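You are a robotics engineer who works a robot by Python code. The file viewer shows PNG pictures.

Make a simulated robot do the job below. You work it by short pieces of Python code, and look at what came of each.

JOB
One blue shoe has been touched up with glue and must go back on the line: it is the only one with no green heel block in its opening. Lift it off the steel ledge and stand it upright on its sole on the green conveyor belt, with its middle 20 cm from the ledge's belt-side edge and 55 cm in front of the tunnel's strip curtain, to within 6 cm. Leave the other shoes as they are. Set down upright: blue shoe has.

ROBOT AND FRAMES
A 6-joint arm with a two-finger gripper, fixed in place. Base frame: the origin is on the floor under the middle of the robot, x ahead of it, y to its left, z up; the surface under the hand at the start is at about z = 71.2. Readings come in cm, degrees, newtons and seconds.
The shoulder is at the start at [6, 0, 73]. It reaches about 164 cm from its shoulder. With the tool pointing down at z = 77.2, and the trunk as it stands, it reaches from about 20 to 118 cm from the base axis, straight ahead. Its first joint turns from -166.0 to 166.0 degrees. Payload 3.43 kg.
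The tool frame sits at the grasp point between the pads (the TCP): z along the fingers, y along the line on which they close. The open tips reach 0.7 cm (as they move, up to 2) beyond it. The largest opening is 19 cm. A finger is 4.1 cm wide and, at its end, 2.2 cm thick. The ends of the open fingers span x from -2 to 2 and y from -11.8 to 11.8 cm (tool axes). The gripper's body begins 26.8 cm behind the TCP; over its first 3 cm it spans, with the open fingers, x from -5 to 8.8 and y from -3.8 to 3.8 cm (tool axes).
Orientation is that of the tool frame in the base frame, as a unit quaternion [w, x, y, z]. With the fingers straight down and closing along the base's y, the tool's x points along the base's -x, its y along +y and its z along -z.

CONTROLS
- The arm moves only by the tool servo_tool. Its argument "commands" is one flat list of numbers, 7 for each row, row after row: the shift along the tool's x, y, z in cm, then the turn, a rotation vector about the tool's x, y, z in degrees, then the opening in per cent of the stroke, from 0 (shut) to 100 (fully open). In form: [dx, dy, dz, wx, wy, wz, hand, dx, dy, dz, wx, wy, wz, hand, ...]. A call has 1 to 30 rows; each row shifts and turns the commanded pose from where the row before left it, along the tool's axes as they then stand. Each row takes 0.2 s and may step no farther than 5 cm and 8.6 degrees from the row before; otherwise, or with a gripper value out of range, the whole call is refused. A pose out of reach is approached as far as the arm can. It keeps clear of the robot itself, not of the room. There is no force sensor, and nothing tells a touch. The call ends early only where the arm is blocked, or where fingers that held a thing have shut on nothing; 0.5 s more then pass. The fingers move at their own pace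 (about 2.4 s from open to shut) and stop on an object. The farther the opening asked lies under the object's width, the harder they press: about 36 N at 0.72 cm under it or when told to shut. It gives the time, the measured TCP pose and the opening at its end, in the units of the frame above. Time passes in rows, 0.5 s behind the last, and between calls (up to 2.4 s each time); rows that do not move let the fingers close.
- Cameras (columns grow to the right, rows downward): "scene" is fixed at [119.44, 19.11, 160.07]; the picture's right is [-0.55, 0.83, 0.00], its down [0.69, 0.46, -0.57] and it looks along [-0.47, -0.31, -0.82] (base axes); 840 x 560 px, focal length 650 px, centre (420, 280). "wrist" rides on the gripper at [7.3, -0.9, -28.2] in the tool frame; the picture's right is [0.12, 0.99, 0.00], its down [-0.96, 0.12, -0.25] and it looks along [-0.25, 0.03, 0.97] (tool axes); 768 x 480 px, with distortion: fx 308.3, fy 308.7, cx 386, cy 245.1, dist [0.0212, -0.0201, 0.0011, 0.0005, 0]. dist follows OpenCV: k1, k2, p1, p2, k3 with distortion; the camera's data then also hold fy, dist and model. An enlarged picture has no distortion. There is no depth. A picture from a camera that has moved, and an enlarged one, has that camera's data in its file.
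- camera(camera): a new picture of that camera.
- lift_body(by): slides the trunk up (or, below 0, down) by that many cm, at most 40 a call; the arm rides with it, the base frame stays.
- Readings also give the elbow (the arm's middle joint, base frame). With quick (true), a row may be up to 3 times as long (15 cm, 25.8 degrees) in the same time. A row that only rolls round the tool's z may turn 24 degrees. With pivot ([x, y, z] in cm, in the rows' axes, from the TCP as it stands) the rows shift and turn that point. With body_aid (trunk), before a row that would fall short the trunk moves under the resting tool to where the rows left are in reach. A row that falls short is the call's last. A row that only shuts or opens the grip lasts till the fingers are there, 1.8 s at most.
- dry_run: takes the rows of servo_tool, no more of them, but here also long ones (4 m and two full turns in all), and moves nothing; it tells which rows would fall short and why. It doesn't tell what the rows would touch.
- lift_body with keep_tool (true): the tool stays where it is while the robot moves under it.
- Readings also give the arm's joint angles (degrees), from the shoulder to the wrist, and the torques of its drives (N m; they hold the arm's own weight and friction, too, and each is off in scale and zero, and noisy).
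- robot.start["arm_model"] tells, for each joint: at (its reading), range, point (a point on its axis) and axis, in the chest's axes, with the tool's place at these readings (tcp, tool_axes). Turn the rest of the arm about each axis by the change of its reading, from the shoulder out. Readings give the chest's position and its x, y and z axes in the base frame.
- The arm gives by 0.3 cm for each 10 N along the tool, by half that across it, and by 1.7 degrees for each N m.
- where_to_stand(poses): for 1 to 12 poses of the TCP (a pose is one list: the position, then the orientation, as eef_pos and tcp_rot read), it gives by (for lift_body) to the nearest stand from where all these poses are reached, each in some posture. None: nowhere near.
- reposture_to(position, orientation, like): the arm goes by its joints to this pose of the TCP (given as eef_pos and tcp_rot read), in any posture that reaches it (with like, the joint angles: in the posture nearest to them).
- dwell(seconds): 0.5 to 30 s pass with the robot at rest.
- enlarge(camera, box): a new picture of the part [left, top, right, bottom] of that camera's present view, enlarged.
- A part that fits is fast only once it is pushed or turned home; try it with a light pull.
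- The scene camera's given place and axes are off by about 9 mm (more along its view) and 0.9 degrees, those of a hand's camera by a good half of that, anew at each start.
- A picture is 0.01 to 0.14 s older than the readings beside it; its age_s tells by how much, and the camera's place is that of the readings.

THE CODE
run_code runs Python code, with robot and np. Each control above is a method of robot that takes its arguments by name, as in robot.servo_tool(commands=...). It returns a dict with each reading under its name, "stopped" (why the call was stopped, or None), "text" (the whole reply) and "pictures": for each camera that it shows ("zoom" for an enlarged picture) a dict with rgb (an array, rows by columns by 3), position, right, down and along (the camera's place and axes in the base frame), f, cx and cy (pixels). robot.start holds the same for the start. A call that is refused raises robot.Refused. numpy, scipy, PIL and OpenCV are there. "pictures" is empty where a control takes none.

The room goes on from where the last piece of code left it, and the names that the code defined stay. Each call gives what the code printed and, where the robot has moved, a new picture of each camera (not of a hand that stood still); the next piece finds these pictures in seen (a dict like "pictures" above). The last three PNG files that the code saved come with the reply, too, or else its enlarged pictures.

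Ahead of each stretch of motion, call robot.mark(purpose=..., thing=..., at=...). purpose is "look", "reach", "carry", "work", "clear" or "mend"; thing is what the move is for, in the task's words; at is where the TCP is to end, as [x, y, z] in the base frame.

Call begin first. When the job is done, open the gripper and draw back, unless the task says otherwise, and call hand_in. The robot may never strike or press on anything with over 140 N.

Request:
begin()

```text
The code runs in /workdir/runs/start0.
time: 0.0
eef_pos: [95.63, 21.57, 98.8]
tcp_rot: [0.0, 0.0, 1.0, -0.001]
width: 18.98
joint angles: [-13.5, 32.0, 0.0, 52.4, 0.0, 95.6, 13.5]
joint torques: [2.19, -64.15, -2.58, -23.26, -0.23, 0.13, -0.74]
elbow: [46.4, 9.67, 130.52]
trunk travel left (down, up): [-10.5, 13.5]
chest position: [-0.01, -0.05, 73.07]
chest axes: [[1.0, -0.0002, -0.0001], [0.0002, 1.0, -0.0001], [0.0001, 0.0001, 1.0]]
at 0 s; pictures: scene, wrist
```

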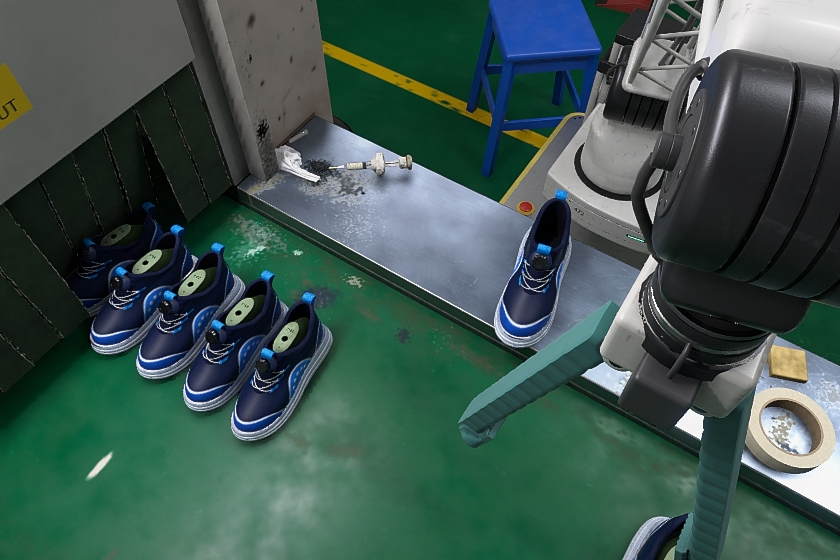

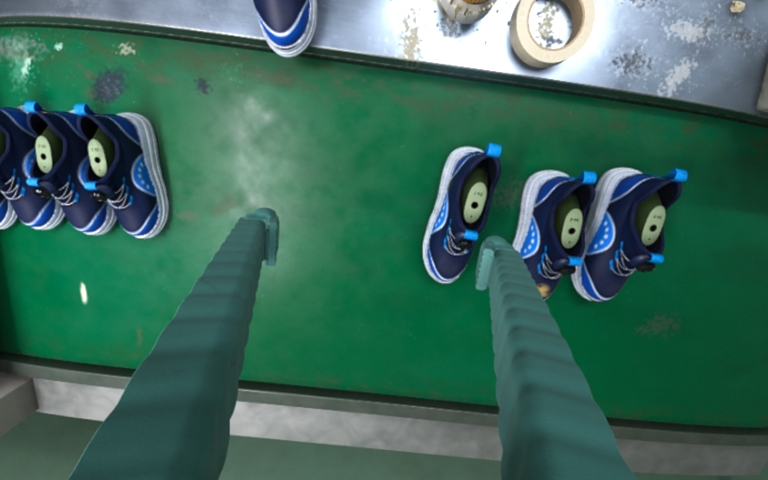

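```python
import numpy as np
from PIL import Image
s=robot.start
print(s.keys())
for k,v in s['pictures'].items():
    print(k,{a:b for a,b in v.items() if a!='rgb'})
print(s['arm_model'])
z=robot.enlarge(camera='scene',box=[450,170,630,370])
print(z['text'])
z1=z['pictures']['zoom']; print({a:b for a,b in z1.items() if a!='rgb'}, z1['rgb'].shape)
z=robot.enlarge(camera='scene',box=[0,40,420,420])
z2=z['pictures']['zoom']
```

```text
dict_keys(['stopped', 'text', 'time', 'eef_pos', 'tcp_rot', 'width', 'joint angles', 'joint torques', 'elbow', 'trunk travel left (down, up)', 'chest position', 'chest axes', 'pictures', 'arm_model'])
scene {'position': array([119.44,  19.11, 160.07]), 'right': array([-0.5535,  0.8328,  0.    ]), 'down': array([ 0.686 ,  0.4559, -0.567 ]), 'along': array([-0.4722, -0.3139, -0.8237]), 'f': 650.1, 'cx': 420.0, 'cy': 280.0, 'age_s': 0.067}
wrist {'position': array([ 88.29,  20.55, 126.99]), 'right': array([-1.174e-01,  9.931e-01, -6.000e-04]), 'down': array([0.9619, 0.1139, 0.2485]), 'along': array([ 0.2468,  0.0287, -0.9686]), 'f': 308.3, 'cx': 386.0, 'cy': 245.1, 'fy': 308.7, 'dist': array([ 0.0212, -0.0201,  0.0011,  0.0005,  0.    ]), 'model': 'radial', 'age_s': 0.031}
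{'at': [-13.46, 32.05, 0.0, 52.37, 0.0, 95.58, 13.47], 'range': [[-164.0, 164.0], [-84.0, 118.0], [0.0, 0.0], [2.0, 147.0], [-164.0, 164.0], [-115.0, 115.0], [-172.0, 172.0]], 'point': [[5.99, -0.01, -21.43], [5.99, -0.01, 0.01], [16.94, 2.61, 18.0], [46.42, 9.66, 57.47], [61.84, 13.35, 63.8], [95.57, 21.42, 67.19], [95.57, 21.43, 60.19]], 'axis': [[0.0001, 0.0001, -1.0], [-0.2328, 0.9725, 0.0001], [0.0, 0.0, 0.0], [-0.2328, 0.9725, 0.0001], [0.9679, 0.2317, 0.0974], [-0.2328, 0.9725, 0.0001], [0.0002, 0.0001, -1.0]], 'slides': [False, False, False, False, False, False, False], 'tcp': [95.58, 21.43, 25.69], 'tool_axes': [[-1.0, 0.0002, -0.0002], [0.0002, 1.0, 0.0001], [0.0002, 0.0001, -1.0]]}
2.80 times; it has an f, cx and cy of its own
{'position': array([119.44,  19.11, 160.07]), 'right': array([-0.5535,  0.8328,  0.    ]), 'down': array([ 0.686 ,  0.4559, -0.567 ]), 'along': array([-0.4722, -0.3139, -0.8237]), 'f': 1820.2, 'cx': 84.0, 'cy': 308.0, 'age_s': 0.067} (560, 840, 3)
at 0 s; pictures: 002_zoom.png, 003_zoom.png
```

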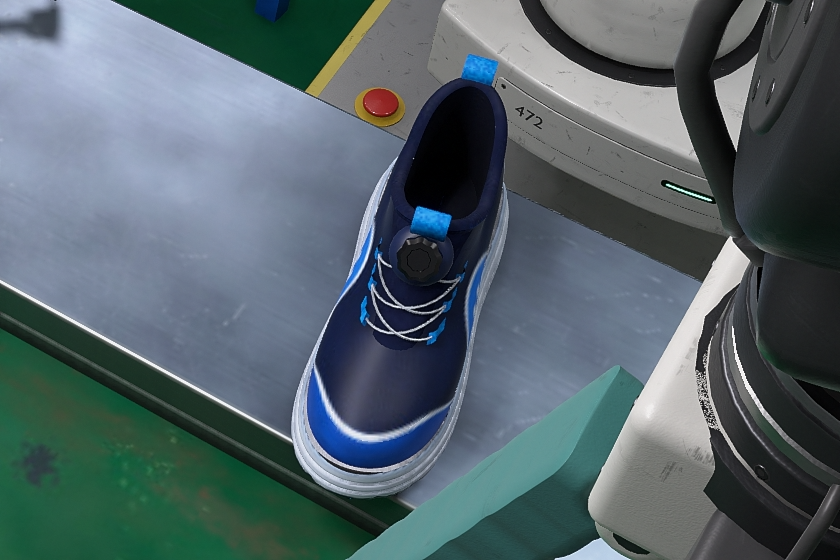

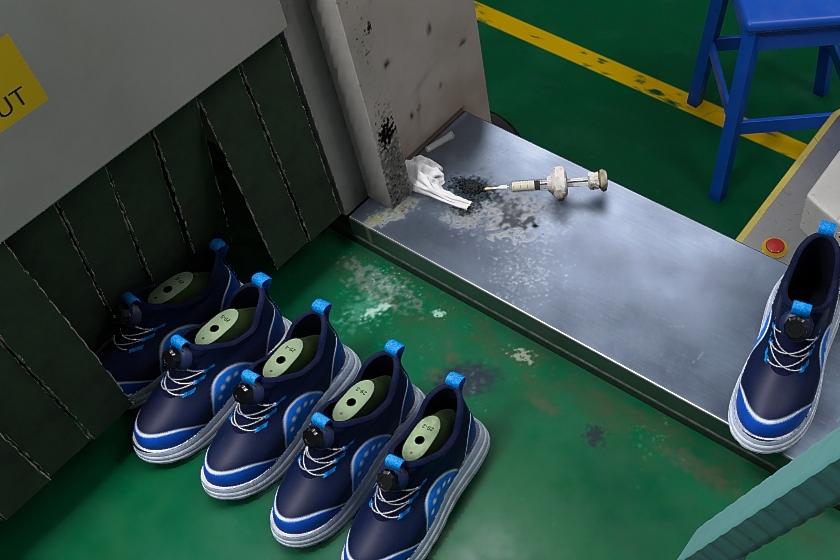

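```python
import cv2
def ray(c,u,v):
    if c.get('dist') is not None:
        K=np.array([[c['f'],0,c['cx']],[0,c.get('fy',c['f']),c['cy']],[0,0,1]])
        x,y=cv2.undistortPoints(np.array([[[u,v]]],float),K,np.array(c['dist'],float))[0,0]
    else:
        x=(u-c['cx'])/c['f'];y=(v-c['cy'])/c['f']
    d=np.array(c['along'])+x*np.array(c['right'])+y*np.array(c['down'])
    return np.array(c['position'],float),d/np.linalg.norm(d)
def onz(c,u,v,z):
    p,d=ray(c,u,v); return p+d*(z-p[2])/d[2]
def proj(c,P):
    q=np.array(P,float)-c['position']
    x,y,zz=q@c['right'],q@c['down'],q@c['along']
    if c.get('dist') is not None:
        K=np.array([[c['f'],0,c['cx']],[0,c.get('fy',c['f']),c['cy']],[0,0,1]])
        return cv2.projectPoints(np.array([[x,y,zz]]),np.zeros(3),np.zeros(3),K,np.array(c['dist'],float))[0][0,0]
    return np.array([c['cx']+c['f']*x/zz,c['cy']+c['f']*y/zz])
def tri(*obs):
    A=np.zeros((3,3));b=np.zeros(3);R=[]
    for c,u,v in obs:
        p,d=ray(c,u,v);M=np.eye(3)-np.outer(d,d);A+=M;b+=M@p;R.append((M,p))
    P=np.linalg.solve(A,b)
    return P.round(2),[round(float(np.linalg.norm(M@(P-p))),2) for M,p in R]
S=s['pictures']['scene'];W=s['pictures']['wrist']
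w1=robot.enlarge(camera='wrist',box=[0,0,384,240])['pictures']['zoom']
w2=robot.enlarge(camera='wrist',box=[384,0,768,320])['pictures']['zoom']
z3=robot.enlarge(camera='scene',box=[170,120,380,260])['pictures']['zoom']
for q in (w1,w2,z3): print({a:b for a,b in q.items() if a!='rgb'}, q['rgb'].shape)
```

```text
{'position': array([ 88.29,  20.55, 126.99]), 'right': array([-1.174e-01,  9.931e-01, -6.000e-04]), 'down': array([0.9619, 0.1139, 0.2485]), 'along': array([ 0.2468,  0.0287, -0.9686]), 'f': 559.3, 'cx': 770.4, 'cy': 489.1, 'age_s': 0.031} (480, 768, 3)
{'position': array([ 88.29,  20.55, 126.99]), 'right': array([-1.174e-01,  9.931e-01, -6.000e-04]), 'down': array([0.9619, 0.1139, 0.2485]), 'along': array([ 0.2468,  0.0287, -0.9686]), 'f': 433.4, 'cx': 158.9, 'cy': 373.7, 'age_s': 0.031} (480, 768, 3)
{'position': array([119.44,  19.11, 160.07]), 'right': array([-0.5535,  0.8328,  0.    ]), 'down': array([ 0.686 ,  0.4559, -0.567 ]), 'along': array([-0.4722, -0.3139, -0.8237]), 'f': 2600.3, 'cx': 1000.0, 'cy': 640.0, 'age_s': 0.067} (560, 840, 3)
at 0 s; pictures: 004_zoom.png, 005_zoom.png, 006_zoom.png
```

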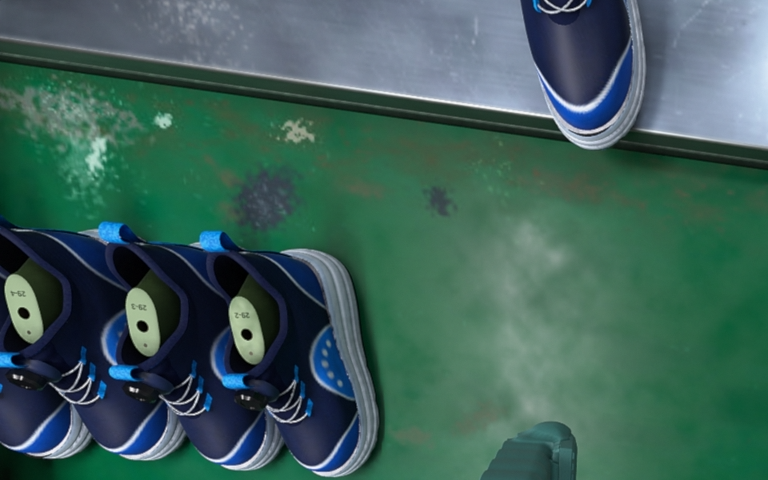

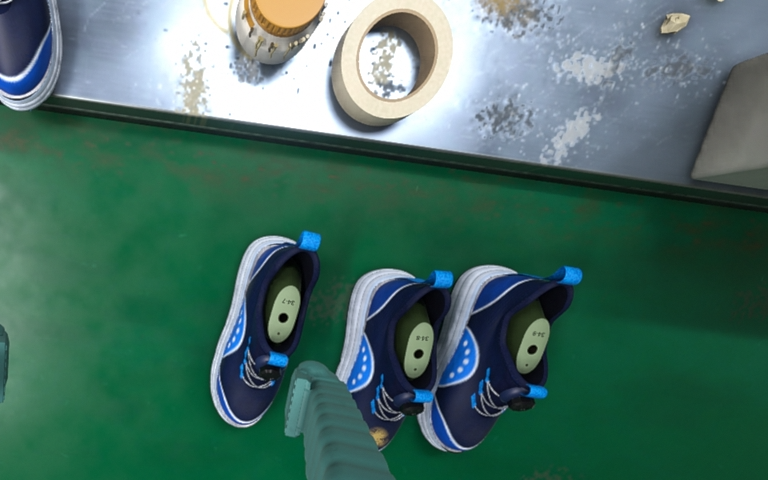

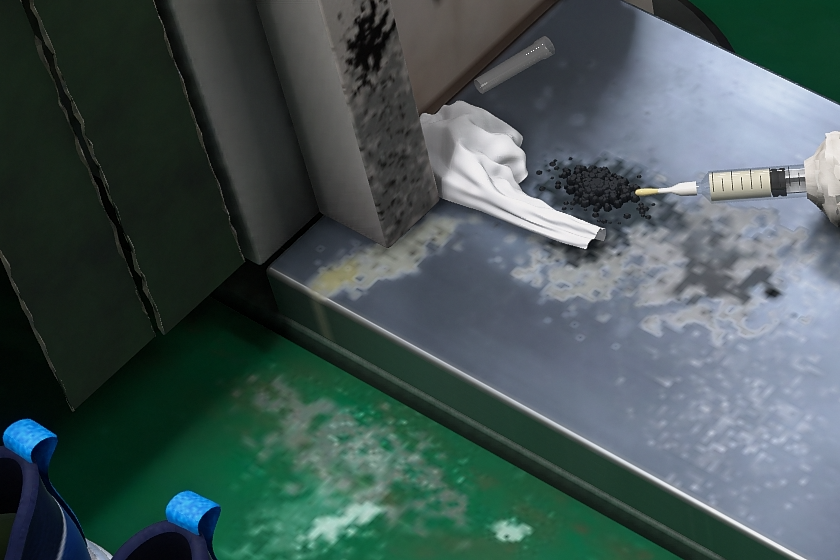

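```python
print('spot',tri((z2,438,314),(w1,163,121)))
print('beige',tri((z2,522,356),(w1,297,131)))
print('dark',tri((z2,595,435),(w1,439,200)))
print('streak',tri((S,100,466),(W,83,292)))
print('tab',tri((z2,455,380),(w1,213,241)))
print('hole',tri((z2,420,439),(w1,247,333)))
print('hole2',tri((z2,351,402),(w1,143,326)))
print('toe white V',tri((z1,368,439),(w1,583,110)))
print('tape c',tri((S,790,422),(w2,402,45)))
for z in (71.2,74,75,76,77):
    print(z)
    print(' edge scene',onz(z3,268,267,z).round(1),onz(z3,778,558,z).round(1),onz(z1,0,283,z).round(1),onz(z1,290,441,z).round(1),onz(S,835,515,z).round(1))
    print(' edge wrist',onz(w1,0,37,z).round(1),onz(w1,540,115,z).round(1),onz(w2,200,116,z).round(1),onz(w2,690,185,z).round(1))
    print(' far edge',onz(z3,625,0,z).round(1),onz(z1,305,93,z).round(1),onz(z1,690,277,z).round(1))
    print(' curtain',onz(z3,245,261,z).round(1),onz(z3,163,335,z).round(1),onz(z3,72,410,z).round(1),onz(z2,90,440,z).round(1),onz(z2,0,520,z).round(1))
```

```text
spot (array([ 75.33, -35.51,  70.73]), [0.12, 0.12])
beige (array([ 74.72, -23.73,  70.78]), [0.16, 0.16])
dark (array([ 79.11, -10.67,  71.93]), [0.17, 0.17])
streak (array([118.91, -34.89,  71.03]), [0.41, 0.41])
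tab (array([ 85.58, -22.79,  80.81]), [0.02, 0.02])
hole (array([ 92.29, -21.8 ,  79.89]), [0.02, 0.02])
hole2 (array([ 92.75, -30.31,  79.67]), [0.01, 0.01])
toe white V (array([74.06,  5.69, 82.91]), [0.08, 0.08])
tape c (array([66.16, 40.73, 80.61]), [0.19, 0.19])
71.2
 edge scene [ 69.8 -54.4  71.2] [ 70.2 -24.9  71.2] [ 69.8 -19.9  71.2] [69.6 -0.  71.2] [69.5 52.2 71.2]
 edge wrist [ 70.7 -47.8  71.2] [71.2 -1.9 71.2] [71.5 23.3 71.2] [71.9 82.5 71.2]
 far edge [ 46.5 -51.8  71.2] [ 46.6 -12.2  71.2] [46.5 14.3 71.2]
 curtain [ 70.1 -55.5  71.2] [ 75.5 -55.5  71.2] [ 80.9 -55.7  71.2] [108.8 -55.3  71.2] [119.9 -55.4  71.2]
74
 edge scene [ 71.3 -52.   74. ] [ 71.7 -23.5  74. ] [ 71.3 -18.7  74. ] [71.2  0.6 74. ] [71.1 51.1 74. ]
 edge wrist [ 71.6 -44.3  74. ] [72.  -0.8 74. ] [72.3 23.2 74. ] [72.8 79.4 74. ]
 far edge [ 48.8 -49.6  74. ] [ 48.9 -11.2  74. ] [48.8 14.4 74. ]
 curtain [ 71.6 -53.1  74. ] [ 76.9 -53.1  74. ] [ 82.1 -53.4  74. ] [109.1 -53.   74. ] [119.9 -53.   74. ]
75
 edge scene [ 71.9 -51.2  75. ] [ 72.3 -23.1  75. ] [ 71.9 -18.3  75. ] [71.8  0.8 75. ] [71.7 50.7 75. ]
 edge wrist [ 71.9 -43.1  75. ] [72.3 -0.4 75. ] [72.6 23.1 75. ] [73.  78.3 75. ]
 far edge [ 49.7 -48.8  75. ] [ 49.7 -10.9  75. ] [49.6 14.5 75. ]
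 curtain [ 72.2 -52.3  75. ] [ 77.4 -52.3  75. ] [ 82.6 -52.5  75. ] [109.2 -52.1  75. ] [119.9 -52.2  75. ]
76
 edge scene [ 72.5 -50.4  76. ] [ 72.8 -22.6  76. ] [ 72.4 -17.8  76. ] [72.3  1.  76. ] [72.2 50.4 76. ]
 edge wrist [ 72.2 -41.9  76. ] [72.6  0.  76. ] [72.9 23.1 76. ] [73.3 77.1 76. ]
 far edge [ 50.5 -48.   76. ] [ 50.5 -10.5  76. ] [50.4 14.5 76. ]
 curtain [ 72.8 -51.5  76. ] [ 77.9 -51.4  76. ] [ 83.  -51.7  76. ] [109.4 -51.3  76. ] [119.8 -51.3  76. ]
77
 edge scene [ 73.  -49.6  77. ] [ 73.4 -22.1  77. ] [ 73.  -17.4  77. ] [72.9  1.2 77. ] [72.8 50.  77. ]
 edge wrist [ 72.5 -40.7  77. ] [72.9  0.4 77. ] [73.2 23.  77. ] [73.6 76.  77. ]
 far edge [ 51.3 -47.2  77. ] [ 51.3 -10.2  77. ] [51.3 14.6 77. ]
 curtain [ 73.3 -50.6  77. ] [ 78.4 -50.6  77. ] [ 83.4 -50.8  77. ] [109.5 -50.5  77. ] [119.8 -50.5  77. ]
at 0 s; pictures: none, as the robot has not moved
```

```python
z4=robot.enlarge(camera='scene',box=[430,280,840,560])['pictures']['zoom']
z5=robot.enlarge(camera='scene',box=[190,270,380,450])['pictures']['zoom']
w3=robot.enlarge(camera='wrist',box=[220,130,560,340])['pictures']['zoom']
```

```text
at 0 s; pictures: 007_zoom.png, 008_zoom.png, 009_zoom.png
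```

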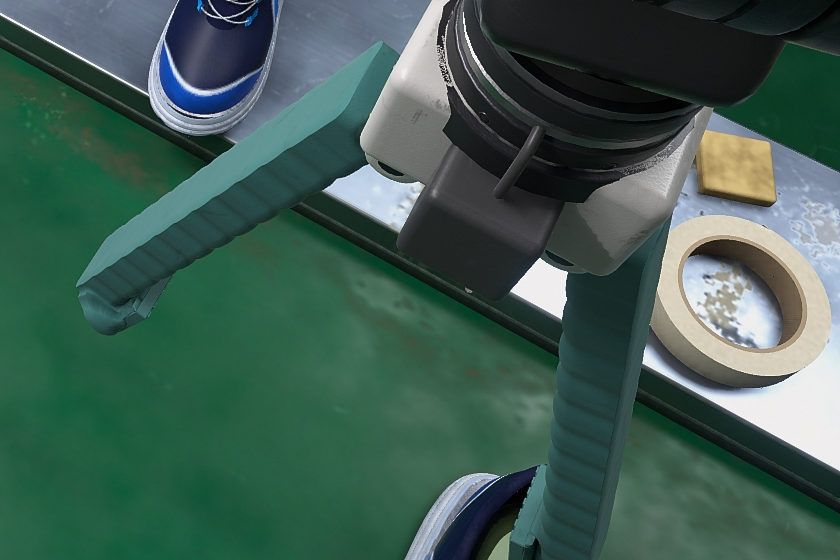

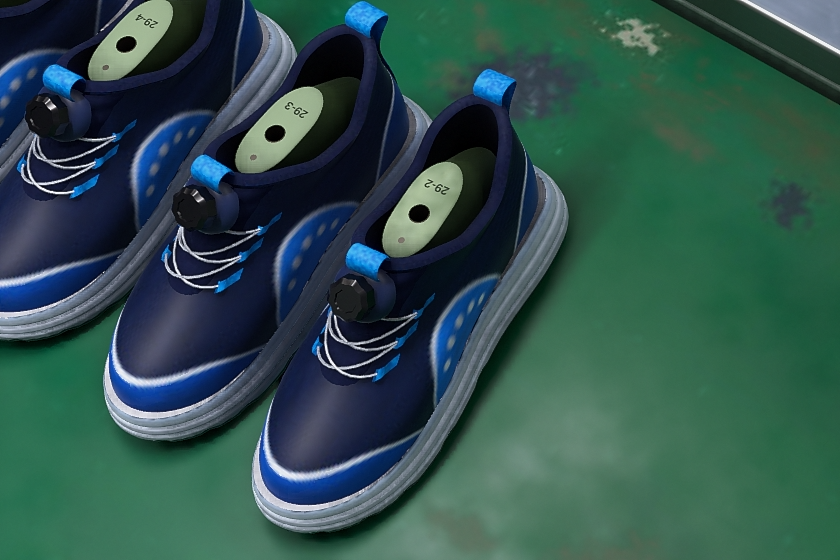

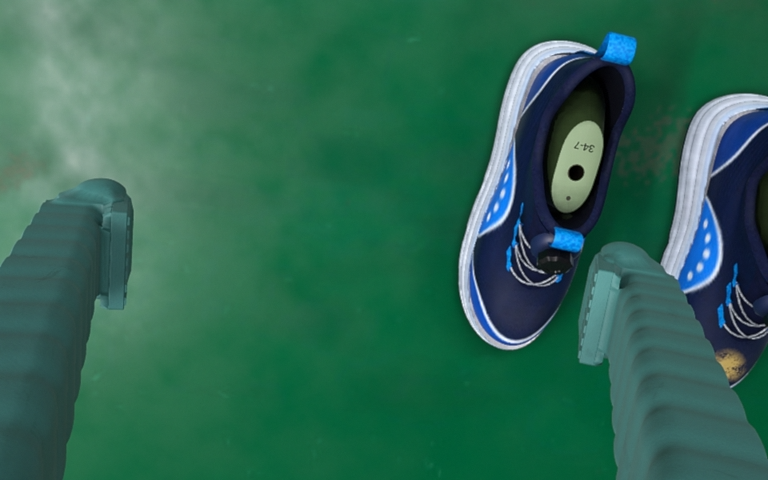

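```python
print('heel tab',tri((z5,493,85),(w1,213,241)))
print('tongue tab',tri((z5,364,259),(w1,234,381)))
print('knob',tri((z5,348,300),(w1,250,404)))
print('hole',tri((z5,419,213),(w1,247,333)))
print('toe V',tri((z5,292,476),(w1,312,466)))
print('sole bottom scene',[onz(z5,u,v,71.2).round(1) for u,v in [(566,240),(520,305),(470,390),(430,465),(380,515),(320,533)]])
print('sole bottom wrist',[onz(w1,u,v,71.2).round(1) for u,v in [(310,249),(347,270),(360,320),(372,380),(379,430),(355,470)]])
for z in (76,77,78,79):
    print(z,[onz(z1,u,v,z).round(1)[:2] for u,v in [(355,497),(292,430),(447,440),(385,172),(508,200)]])
for z in (84,85,86,87,88):
    print(z,'heel tab',onz(z1,479,68,z).round(1),'tongue',onz(z1,431,222,z).round(1),'knob',onz(z1,419,260,z-1).round(1))
print('fingers',proj(z4,[95.63,21.57-9.5,98.8]),proj(z4,[95.63,21.57+9.5,98.8]),proj(w3,[95.63,21.57-9.5,98.8]),proj(w3,[95.63,21.57+9.5,98.8]))
def onx(c,u,v,x):
    p,d=ray(c,u,v); return p+d*(x-p[0])/d[0]
def ony(c,u,v,y):
    p,d=ray(c,u,v); return p+d*(y-p[1])/d[1]
print([onx(z4,u,v,97.68).round(1) for u,v in [(78,289),(110,333),(165,280),(370,170),(330,125),(150,315)]])
print('ledge side',[onx(z3,u,v,72.4).round(1) for u,v in [(268,267),(277,315),(285,340),(600,458),(600,500),(600,530)]])
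print('curtain top',[ony(z2,u,v,-53).round(1) for u,v in [(282,33),(5,243),(345,215),(271,272),(130,405),(90,440),(0,520)]])
```

```text
heel tab (array([ 85.56, -22.88,  80.77]), [0.06, 0.06])
tongue tab (array([ 96.05, -21.4 ,  81.82]), [0.09, 0.09])
knob (array([ 97.83, -20.87,  81.3 ]), [0.04, 0.04])
hole (array([ 92.32, -21.88,  79.76]), [0.02, 0.02])
toe V (array([104.12, -19.98,  76.34]), [0.33, 0.33])
sole bottom scene [array([ 86.6, -19.1,  71.2]), array([ 90.7, -18.8,  71.2]), array([ 95.5, -17.9,  71.2]), array([ 99.4, -17.1,  71.2]), array([102.6, -17.4,  71.2]), array([104.7, -19.1,  71.2])]
sole bottom wrist [array([ 84.7, -22.9,  71.2]), array([ 86.1, -19.6,  71.2]), array([ 90.5, -18.7,  71.2]), array([ 96.1, -17.9,  71.2]), array([101. , -17.5,  71.2]), array([105.5, -20.2,  71.2])]
76 [array([73.4,  5.5]), array([71.7,  0.8]), array([67.6,  8. ]), array([53.3, -3.5]), array([51.1,  3.5])]
77 [array([73.9,  5.7]), array([72.3,  1. ]), array([68.3,  8.1]), array([54.1, -3.2]), array([52. ,  3.7])]
78 [array([74.5,  5.9]), array([72.8,  1.2]), array([68.9,  8.2]), array([54.8, -3. ]), array([52.8,  3.8])]
79 [array([75.,  6.]), array([73.4,  1.4]), array([69.5,  8.4]), array([55.6, -2.7]), array([53.6,  4. ])]
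84 heel tab [50.1 -0.5 84. ] tongue [61.2  2.2 84. ] knob [63.   2.7 83. ]
85 heel tab [51.  -0.3 85. ] tongue [62.   2.5 85. ] knob [63.7  2.9 84. ]
86 heel tab [51.9 -0.  86. ] tongue [62.7  2.7 86. ] knob [64.5  3.1 85. ]
87 heel tab [52.8  0.3 87. ] tongue [63.5  2.9 87. ] knob [65.2  3.3 86. ]
88 heel tab [53.7  0.5 88. ] tongue [64.3  3.1 88. ] knob [65.9  3.5 87. ]
fingers [148.79970568 309.09201128] [519.0607953  535.20906564] [150.64315278 240.82934091] [603.59365527 292.71056644]
[array([ 97.7,   9.1, 101.5]), array([97.7, 11.1, 98.7]), array([ 97.7,  13. , 107.9]), array([ 97.7,  18.4, 123.9]), array([ 97.7,  16.8, 125.1]), array([ 97.7,  12.8, 103.5])]
ledge side [array([ 72.4, -50.5,  75.9]), array([ 72.4, -51. ,  72.4]), array([ 72.4, -51.1,  70.7]), array([ 72.4, -32.1,  75.3]), array([ 72.4, -32.7,  72.1]), array([ 72.4, -33. ,  69.7])]
curtain top [array([ 71.3, -53. ,  99.9]), array([103.7, -53. ,  99.3]), array([ 71.2, -53. ,  73.5]), array([ 83.2, -53. ,  74.7]), array([104. , -53. ,  73.9]), array([109.1, -53. ,  74. ]), array([119.9, -53. ,  74. ])]
at 0 s; pictures: none, as the robot has not moved
```

```python
from scipy.spatial.transform import Rotation as Rot, Slerp
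from scipy.interpolate import CubicSpline
def q2R(q): return Rot.from_quat([q[1],q[2],q[3],q[0]])
Rdown=Rot.from_matrix(np.diag([-1.,1,-1]))
def Ryaw(a): return Rot.from_euler('z',a,degrees=True)*Rdown
def rows_from(p0,R0,Ps,Rs,Hs):
    out=[];p=np.array(p0,float);R=R0
    for P,Rn,h in zip(Ps,Rs,Hs):
        d=R.inv().apply(np.array(P)-p);w=np.degrees((R.inv()*Rn).as_rotvec())
        assert np.linalg.norm(d)<4.95 and np.linalg.norm(w)<8.5,(d,w)
        out+= [float(x) for x in (*d,*w,h)];p=np.array(P,float);R=Rn
    return out
def ease(n):
    t=np.arange(1,n+1)/n; return t*t*(3-2*t)
def bez(C,t):
    from math import comb
    C=np.array(C,float);n=len(C)-1
    return sum(comb(n,i)*np.outer((1-t)**(n-i)*t**i,C[i]) for i in range(n+1))
def along(C,sfrac):
    t=np.linspace(0,1,400);P=bez(C,t);L=np.r_[0,np.cumsum(np.linalg.norm(np.diff(P,axis=0),axis=1))]
    return bez(C,np.interp(sfrac*L[-1],L,t))
def show(r): print({k:r[k] for k in ('stopped','time','eef_pos','tcp_rot','width','joint angles','joint torques')})
cur=s
p0=np.array(cur['eef_pos']);R0=q2R(cur['tcp_rot'])
goal=np.array([62.3,2.6,92.0])
e=ease(14)
Ps=along([p0,[70,6.5,99],[62.3,2.6,98],goal],e)
Rs=Slerp([0,1],Rot.concatenate([R0,Ryaw(14)]))(e)
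rows=rows_from(p0,R0,Ps,Rs,100-20*e)
d=robot.dry_run(commands=rows);print(d['text'])
```

```text
every row is in reach
at 0 s; pictures: scene, wrist
```

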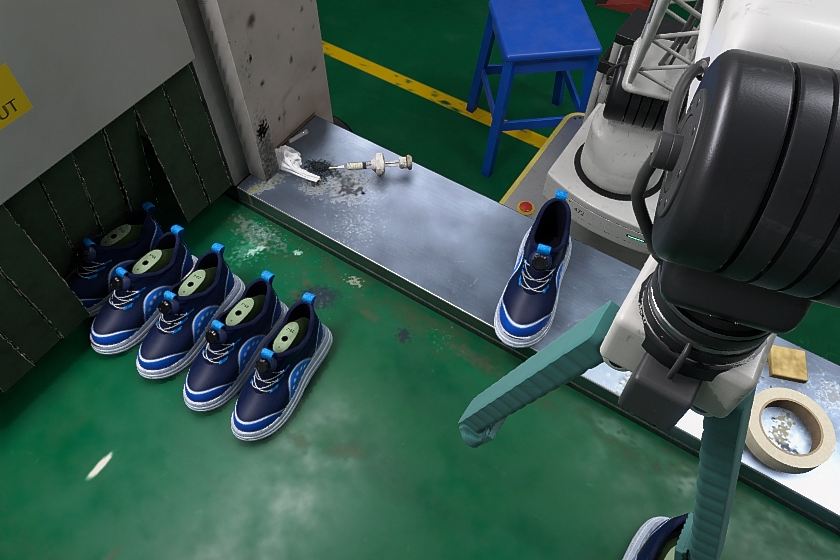

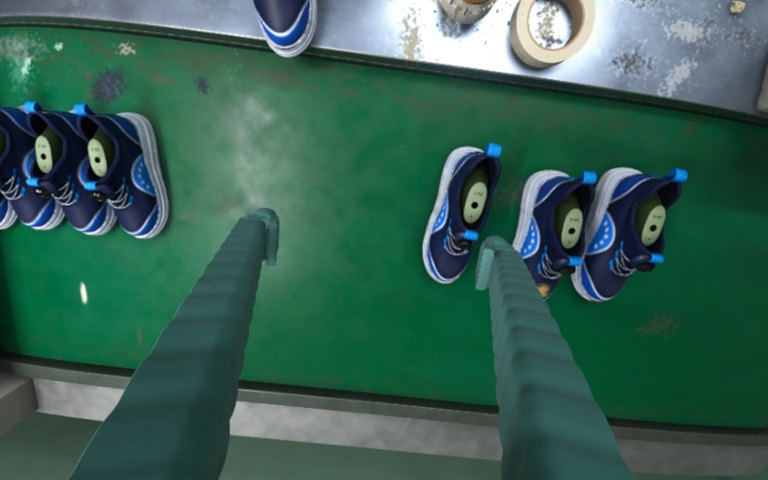

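```python
robot.mark(purpose='reach',thing='blue shoe with no heel block',at=[62.3,2.6,79.5])
cur=robot.servo_tool(commands=rows);show(cur)
```

```text
{'stopped': None, 'time': 3.2, 'eef_pos': [62.3, 2.45, 91.89], 'tcp_rot': [0.0, -0.121, 0.993, 0.001], 'width': 15.41, 'joint angles': [-2.3, 1.1, 0.0, 105.8, 0.1, 73.3, -11.6], 'joint torques': [1.86, -25.66, -2.82, -23.61, -0.23, 0.26, -0.61]}
at 3 s; pictures: scene, wrist
```

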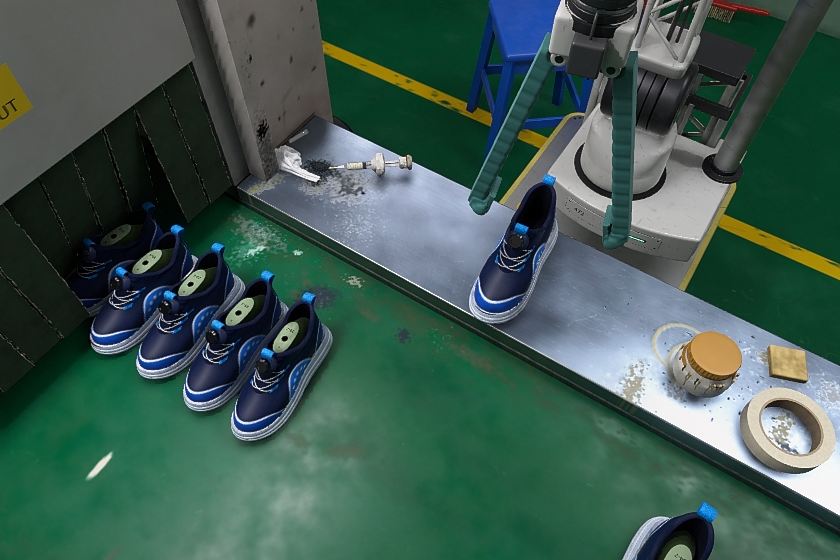

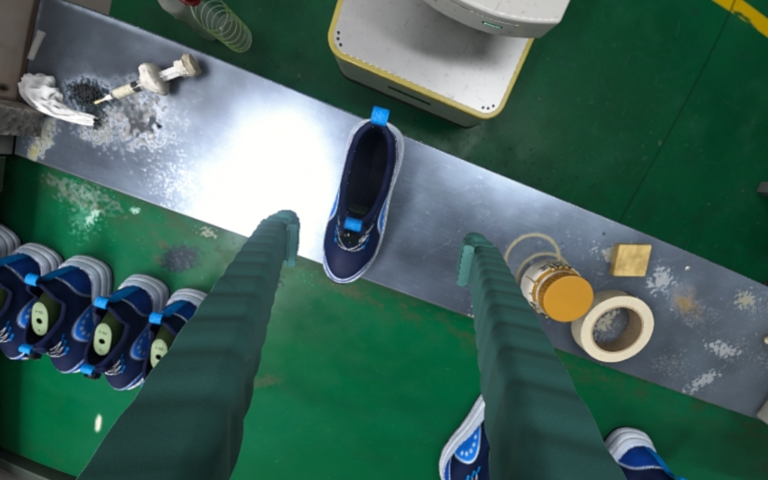

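```python
S2=seen['scene'];W2=seen['wrist']
a1=robot.enlarge(camera='scene',box=[430,160,610,340])['pictures']['zoom']
b1=robot.enlarge(camera='wrist',box=[260,95,490,295])['pictures']['zoom']
b2=robot.enlarge(camera='wrist',box=[0,60,260,290])['pictures']['zoom']
print({a:b for a,b in b1.items() if a!='rgb'})
print(Ps.round(1))
```

```text
{'position': array([ 55.53,  -0.25, 120.03]), 'right': array([-0.3529,  0.9356,  0.0028]), 'down': array([0.9075, 0.3415, 0.2447]), 'along': array([ 0.228 ,  0.0889, -0.9696]), 'f': 742.5, 'cx': 410.3, 'cy': 360.1, 'age_s': 0.034}
[[95.1 21.3 98.8]
 [93.7 20.4 98.8]
 [91.4 19.1 98.8]
 [88.6 17.4 98.8]
 [85.3 15.5 98.8]
 [81.6 13.4 98.7]
 [77.8 11.2 98.6]
 [74.   9.1 98.3]
 [70.4  7.  97.9]
 [67.1  5.2 97.2]
 [64.4  3.7 96. ]
 [62.8  2.8 94.2]
 [62.3  2.6 92.6]
 [62.3  2.6 92. ]]
at 3 s; pictures: 014_zoom.png, 015_zoom.png, 016_zoom.png
```

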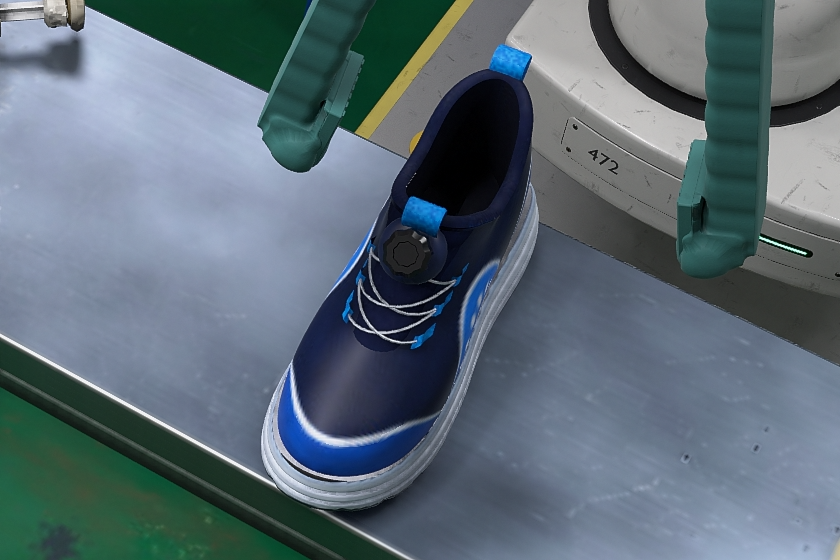

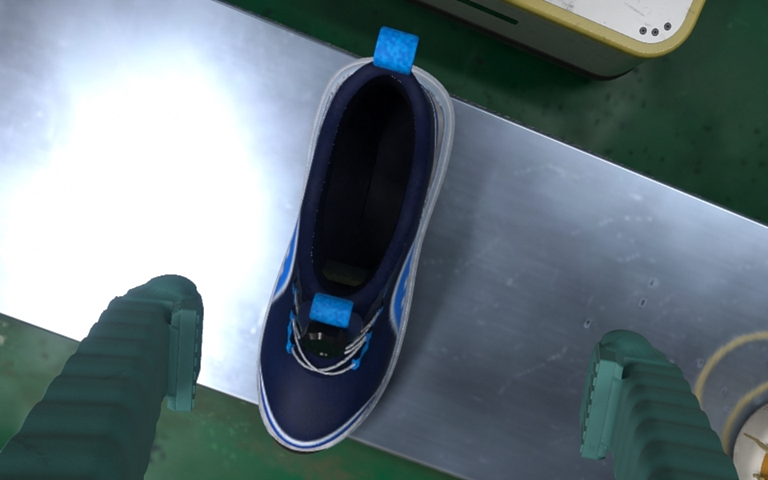

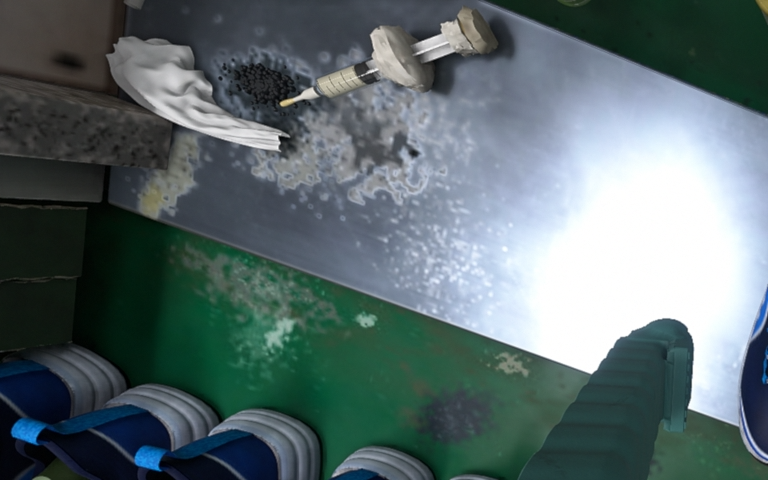

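```python
ht=tri((a1,510,60),(b1,396,48));tt=tri((a1,423,213),(b1,331,310));print('heel tab',ht,'tongue',tt)
print('knob',tri((a1,405,252),(b1,324,342)))
print('toe V',tri((a1,338,444),(b1,303,443)))
print('ledge marks',tri((a1,685,458),(b1,587,324)),tri((a1,756,447),(b1,643,302)),tri((a1,766,429),(b1,651,283)))
print('ledge black dot',tri((z3,773,292),(b2,414,153)))
print('ledge corner',tri((z3,268,267),(b2,107,204)))
print('post corner',tri((z3,388,247),(b2,167,169)))
print('curtain corner',tri((z3,245,261),(b2,87,208)),tri((z3,163,335),(b2,79,277)),tri((z3,72,410),(b2,71,342)))
print('belt spot',tri((z3,511,531),(b2,366,320)),tri((z2,522,356),(b2,511,364)))
v=tt[0]-ht[0];print('heading',np.degrees(np.arctan2(v[1],v[0])))
out=[(372,57),(340,72),(320,110),(305,180),(295,235),(272,300),(260,350),(259,400),(272,437),(305,452),(345,440),(380,400),(400,345),(412,290),(425,235),(447,165),(455,115),(440,80)]
O=np.array([onz(b1,u,v,78.3) for u,v in out]);print(O[:,:2].round(1))
rect=cv2.minAreaRect(O[:,:2].astype(np.float32));print(rect)
```

```text
heel tab (array([51.04, -2.59, 86.96]), [0.1, 0.1]) tongue (array([62.3 , -1.42, 87.43]), [0.05, 0.05])
knob (array([64.03, -1.27, 86.47]), [0.06, 0.06])
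toe V (array([71.36, -0.33, 80.62]), [0.27, 0.27])
ledge marks (array([59.93, 13.2 , 76.  ]), [0.22, 0.22]) (array([57.49, 15.82, 76.05]), [0.26, 0.26]) (array([56.26, 15.79, 76.08]), [0.28, 0.28])
ledge black dot (array([ 61.28, -31.1 ,  75.49]), [0.36, 0.36])
ledge corner (array([ 72.2 , -50.66,  75.19]), [0.32, 0.32])
post corner (array([ 68.36, -47.08,  75.12]), [0.35, 0.35])
curtain corner (array([ 72.78, -51.34,  75.7 ]), [0.3, 0.3]) (array([ 77.86, -51.38,  75.75]), [0.21, 0.21]) (array([ 82.97, -51.68,  75.7 ]), [0.2, 0.2])
belt spot (array([ 75.55, -34.9 ,  71.47]), [0.19, 0.19]) (array([ 74.99, -23.32,  71.54]), [0.15, 0.15])
heading 5.9321807027274565
[[50.7 -4.1]
 [52.  -5.4]
 [54.2 -5.8]
 [57.9 -5.4]
 [60.9 -5. ]
 [64.8 -5. ]
 [67.8 -4.8]
 [70.7 -3.9]
 [72.7 -2.5]
 [72.9 -0.3]
 [71.3  1.7]
 [68.2  2.8]
 [64.7  2.7]
 [61.5  2.2]
 [58.3  1.8]
 [54.4  1.6]
 [51.8  1. ]
 [50.5 -0.3]]
((61.712799072265625, -1.379603385925293), (22.400671005249023, 7.704056739807129), 4.205812931060791)
at 3 s; pictures: none, as the robot has not moved
```

```python
p0=np.array(cur['eef_pos']);R0=q2R(cur['tcp_rot'])
G=np.array([61.6,-1.45,79.5])
e=ease(8)
Ps=along([p0,[61.6,-1.45,90],[61.6,-1.45,88],G],e)
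Rs=Slerp([0,1],Rot.concatenate([R0,Ryaw(5.5)]))(np.minimum(1,e*1.5))
rows=rows_from(p0,R0,Ps,Rs,80-12*e)
robot.mark(purpose='reach',thing='blue shoe with no heel block',at=G.tolist())
cur=robot.servo_tool(commands=rows);show(cur)
```

```text
{'stopped': None, 'time': 5.1, 'eef_pos': [61.5, -1.55, 79.31], 'tcp_rot': [-0.001, -0.048, 0.999, -0.002], 'width': 12.95, 'joint angles': [1.6, 3.7, 0.0, 117.5, -0.1, 58.9, -7.1], 'joint torques': [1.85, -27.99, -2.19, -21.87, -0.13, -0.07, -0.79]}
at 5 s; pictures: scene, wrist
```

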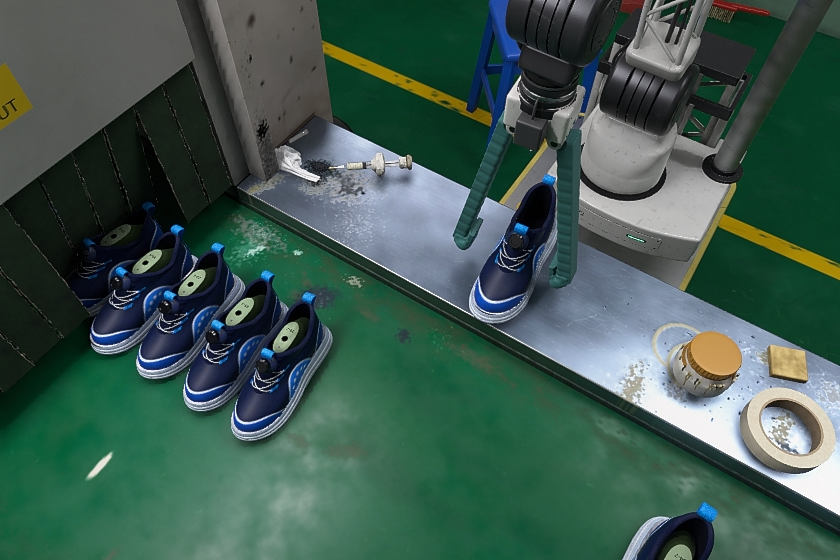

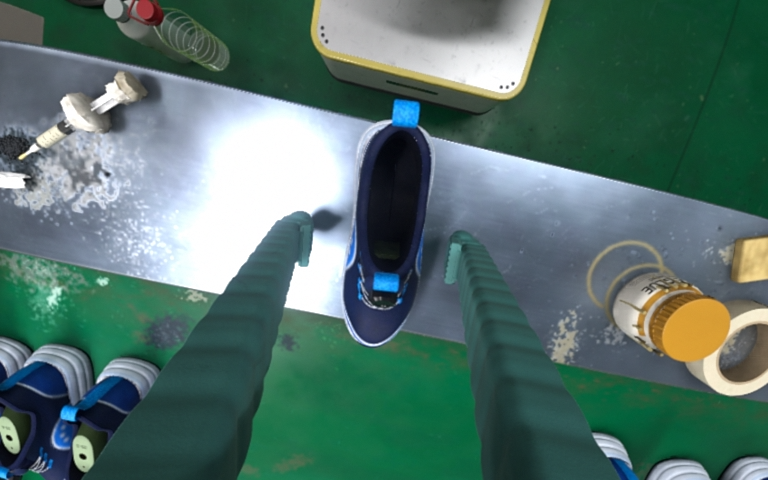

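```python
W3=seen['wrist']
cur=robot.servo_tool(commands=[0,0,0,0,0,0,20]);show(cur)
c1=robot.enlarge(camera='wrist',box=[250,85,530,360])['pictures']['zoom']
c2=robot.enlarge(camera='scene',box=[430,160,610,340])['pictures']['zoom']
```

```text
{'stopped': None, 'time': 6.9, 'eef_pos': [61.6, -1.45, 79.31], 'tcp_rot': [0.0, -0.049, 0.999, -0.003], 'width': 6.93, 'joint angles': [1.4, 3.7, 0.0, 117.5, -0.2, 58.8, -6.9], 'joint torques': [2.46, -26.67, -3.39, -22.15, -0.52, 0.03, -0.54]}
at 7 s; pictures: scene, wrist, 020_zoom.png, 021_zoom.png
```

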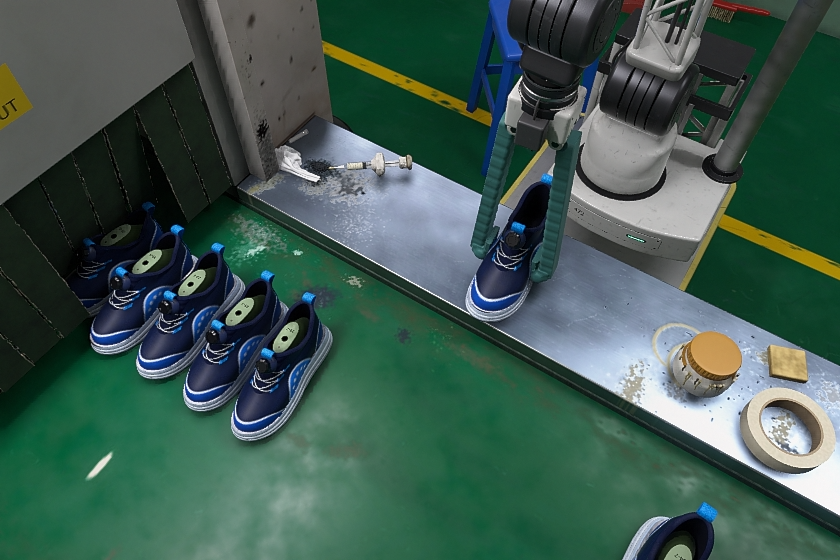

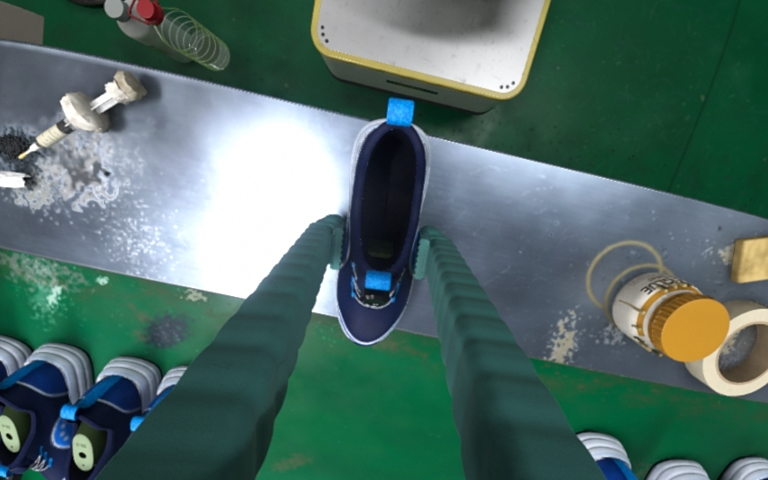

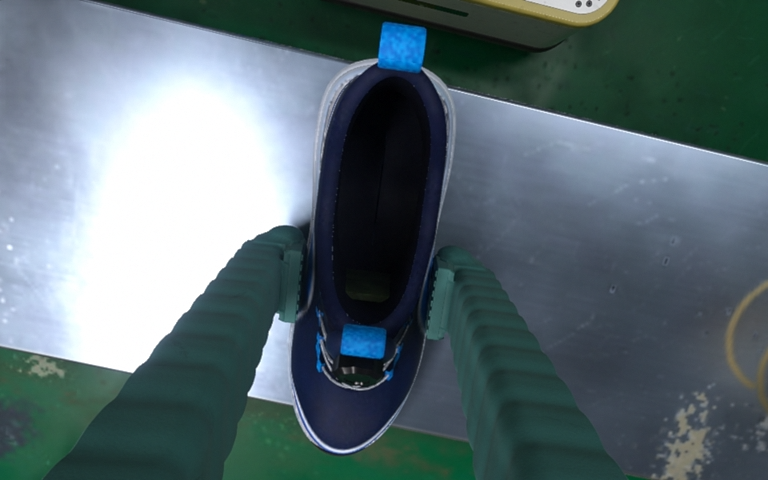

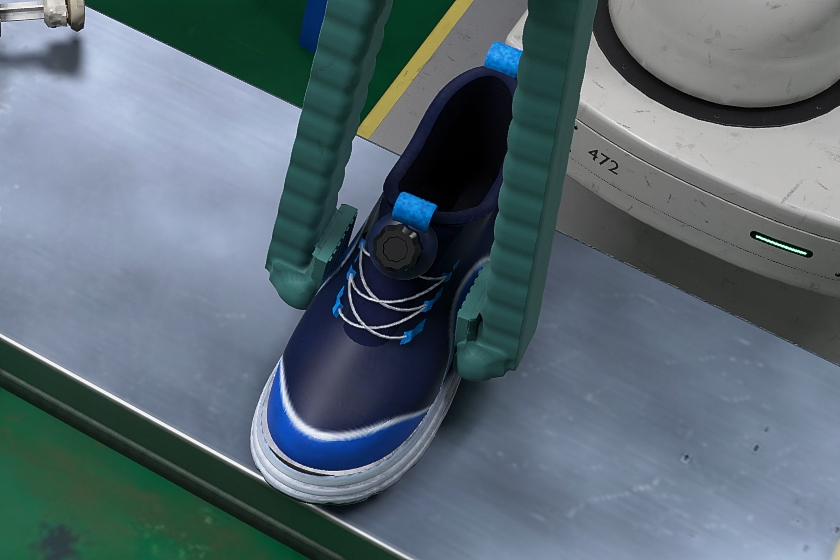

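```python
W4=seen['wrist'];grasp=cur
p0=np.array(cur['eef_pos']);R0=q2R(cur['tcp_rot'])
T=np.array([92.3,3.5,78.5])
e=ease(17)
Ps=along([p0,p0+[0,0,9],[77,1,88],T+[0,0,9],T],e)
Rs=Slerp([0,1],Rot.concatenate([R0,Rot.from_euler('z',-2.5,degrees=True)*R0]))(e)
rows=rows_from(p0,R0,Ps,Rs,[20]*len(e))
print(Ps.round(1))
robot.mark(purpose='carry',thing='blue shoe with no heel block',at=[92.3,3.5,75.2])
cur=robot.servo_tool(commands=rows);show(cur)
d1=robot.enlarge(camera='wrist',box=[250,85,530,360])['pictures']['zoom']
d2=robot.enlarge(camera='scene',box=[310,330,530,550])['pictures']['zoom']
```

```text
[[61.6 -1.4 79.7]
 [61.8 -1.4 80.8]
 [62.4 -1.3 82.3]
 [63.9 -1.1 83.9]
 [66.2 -0.7 85.2]
 [69.  -0.3 86.1]
 [72.1  0.2 86.6]
 [75.4  0.8 86.8]
 [78.8  1.3 86.7]
 [82.   1.8 86.3]
 [85.1  2.3 85.6]
 [87.9  2.8 84.6]
 [90.1  3.1 83.2]
 [91.5  3.4 81.5]
 [92.1  3.5 80. ]
 [92.3  3.5 78.9]
 [92.3  3.5 78.5]]
{'stopped': None, 'time': 10.7, 'eef_pos': [92.32, 3.55, 78.59], 'tcp_rot': [-0.001, -0.026, 1.0, 0.001], 'width': 6.93, 'joint angles': [-2.3, 27.3, 0.0, 83.4, 0.2, 69.4, -0.7], 'joint torques': [2.08, -64.38, -2.37, -25.03, -0.34, 0.06, -0.73]}
at 11 s; pictures: scene, wrist, 024_zoom.png, 025_zoom.png
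```

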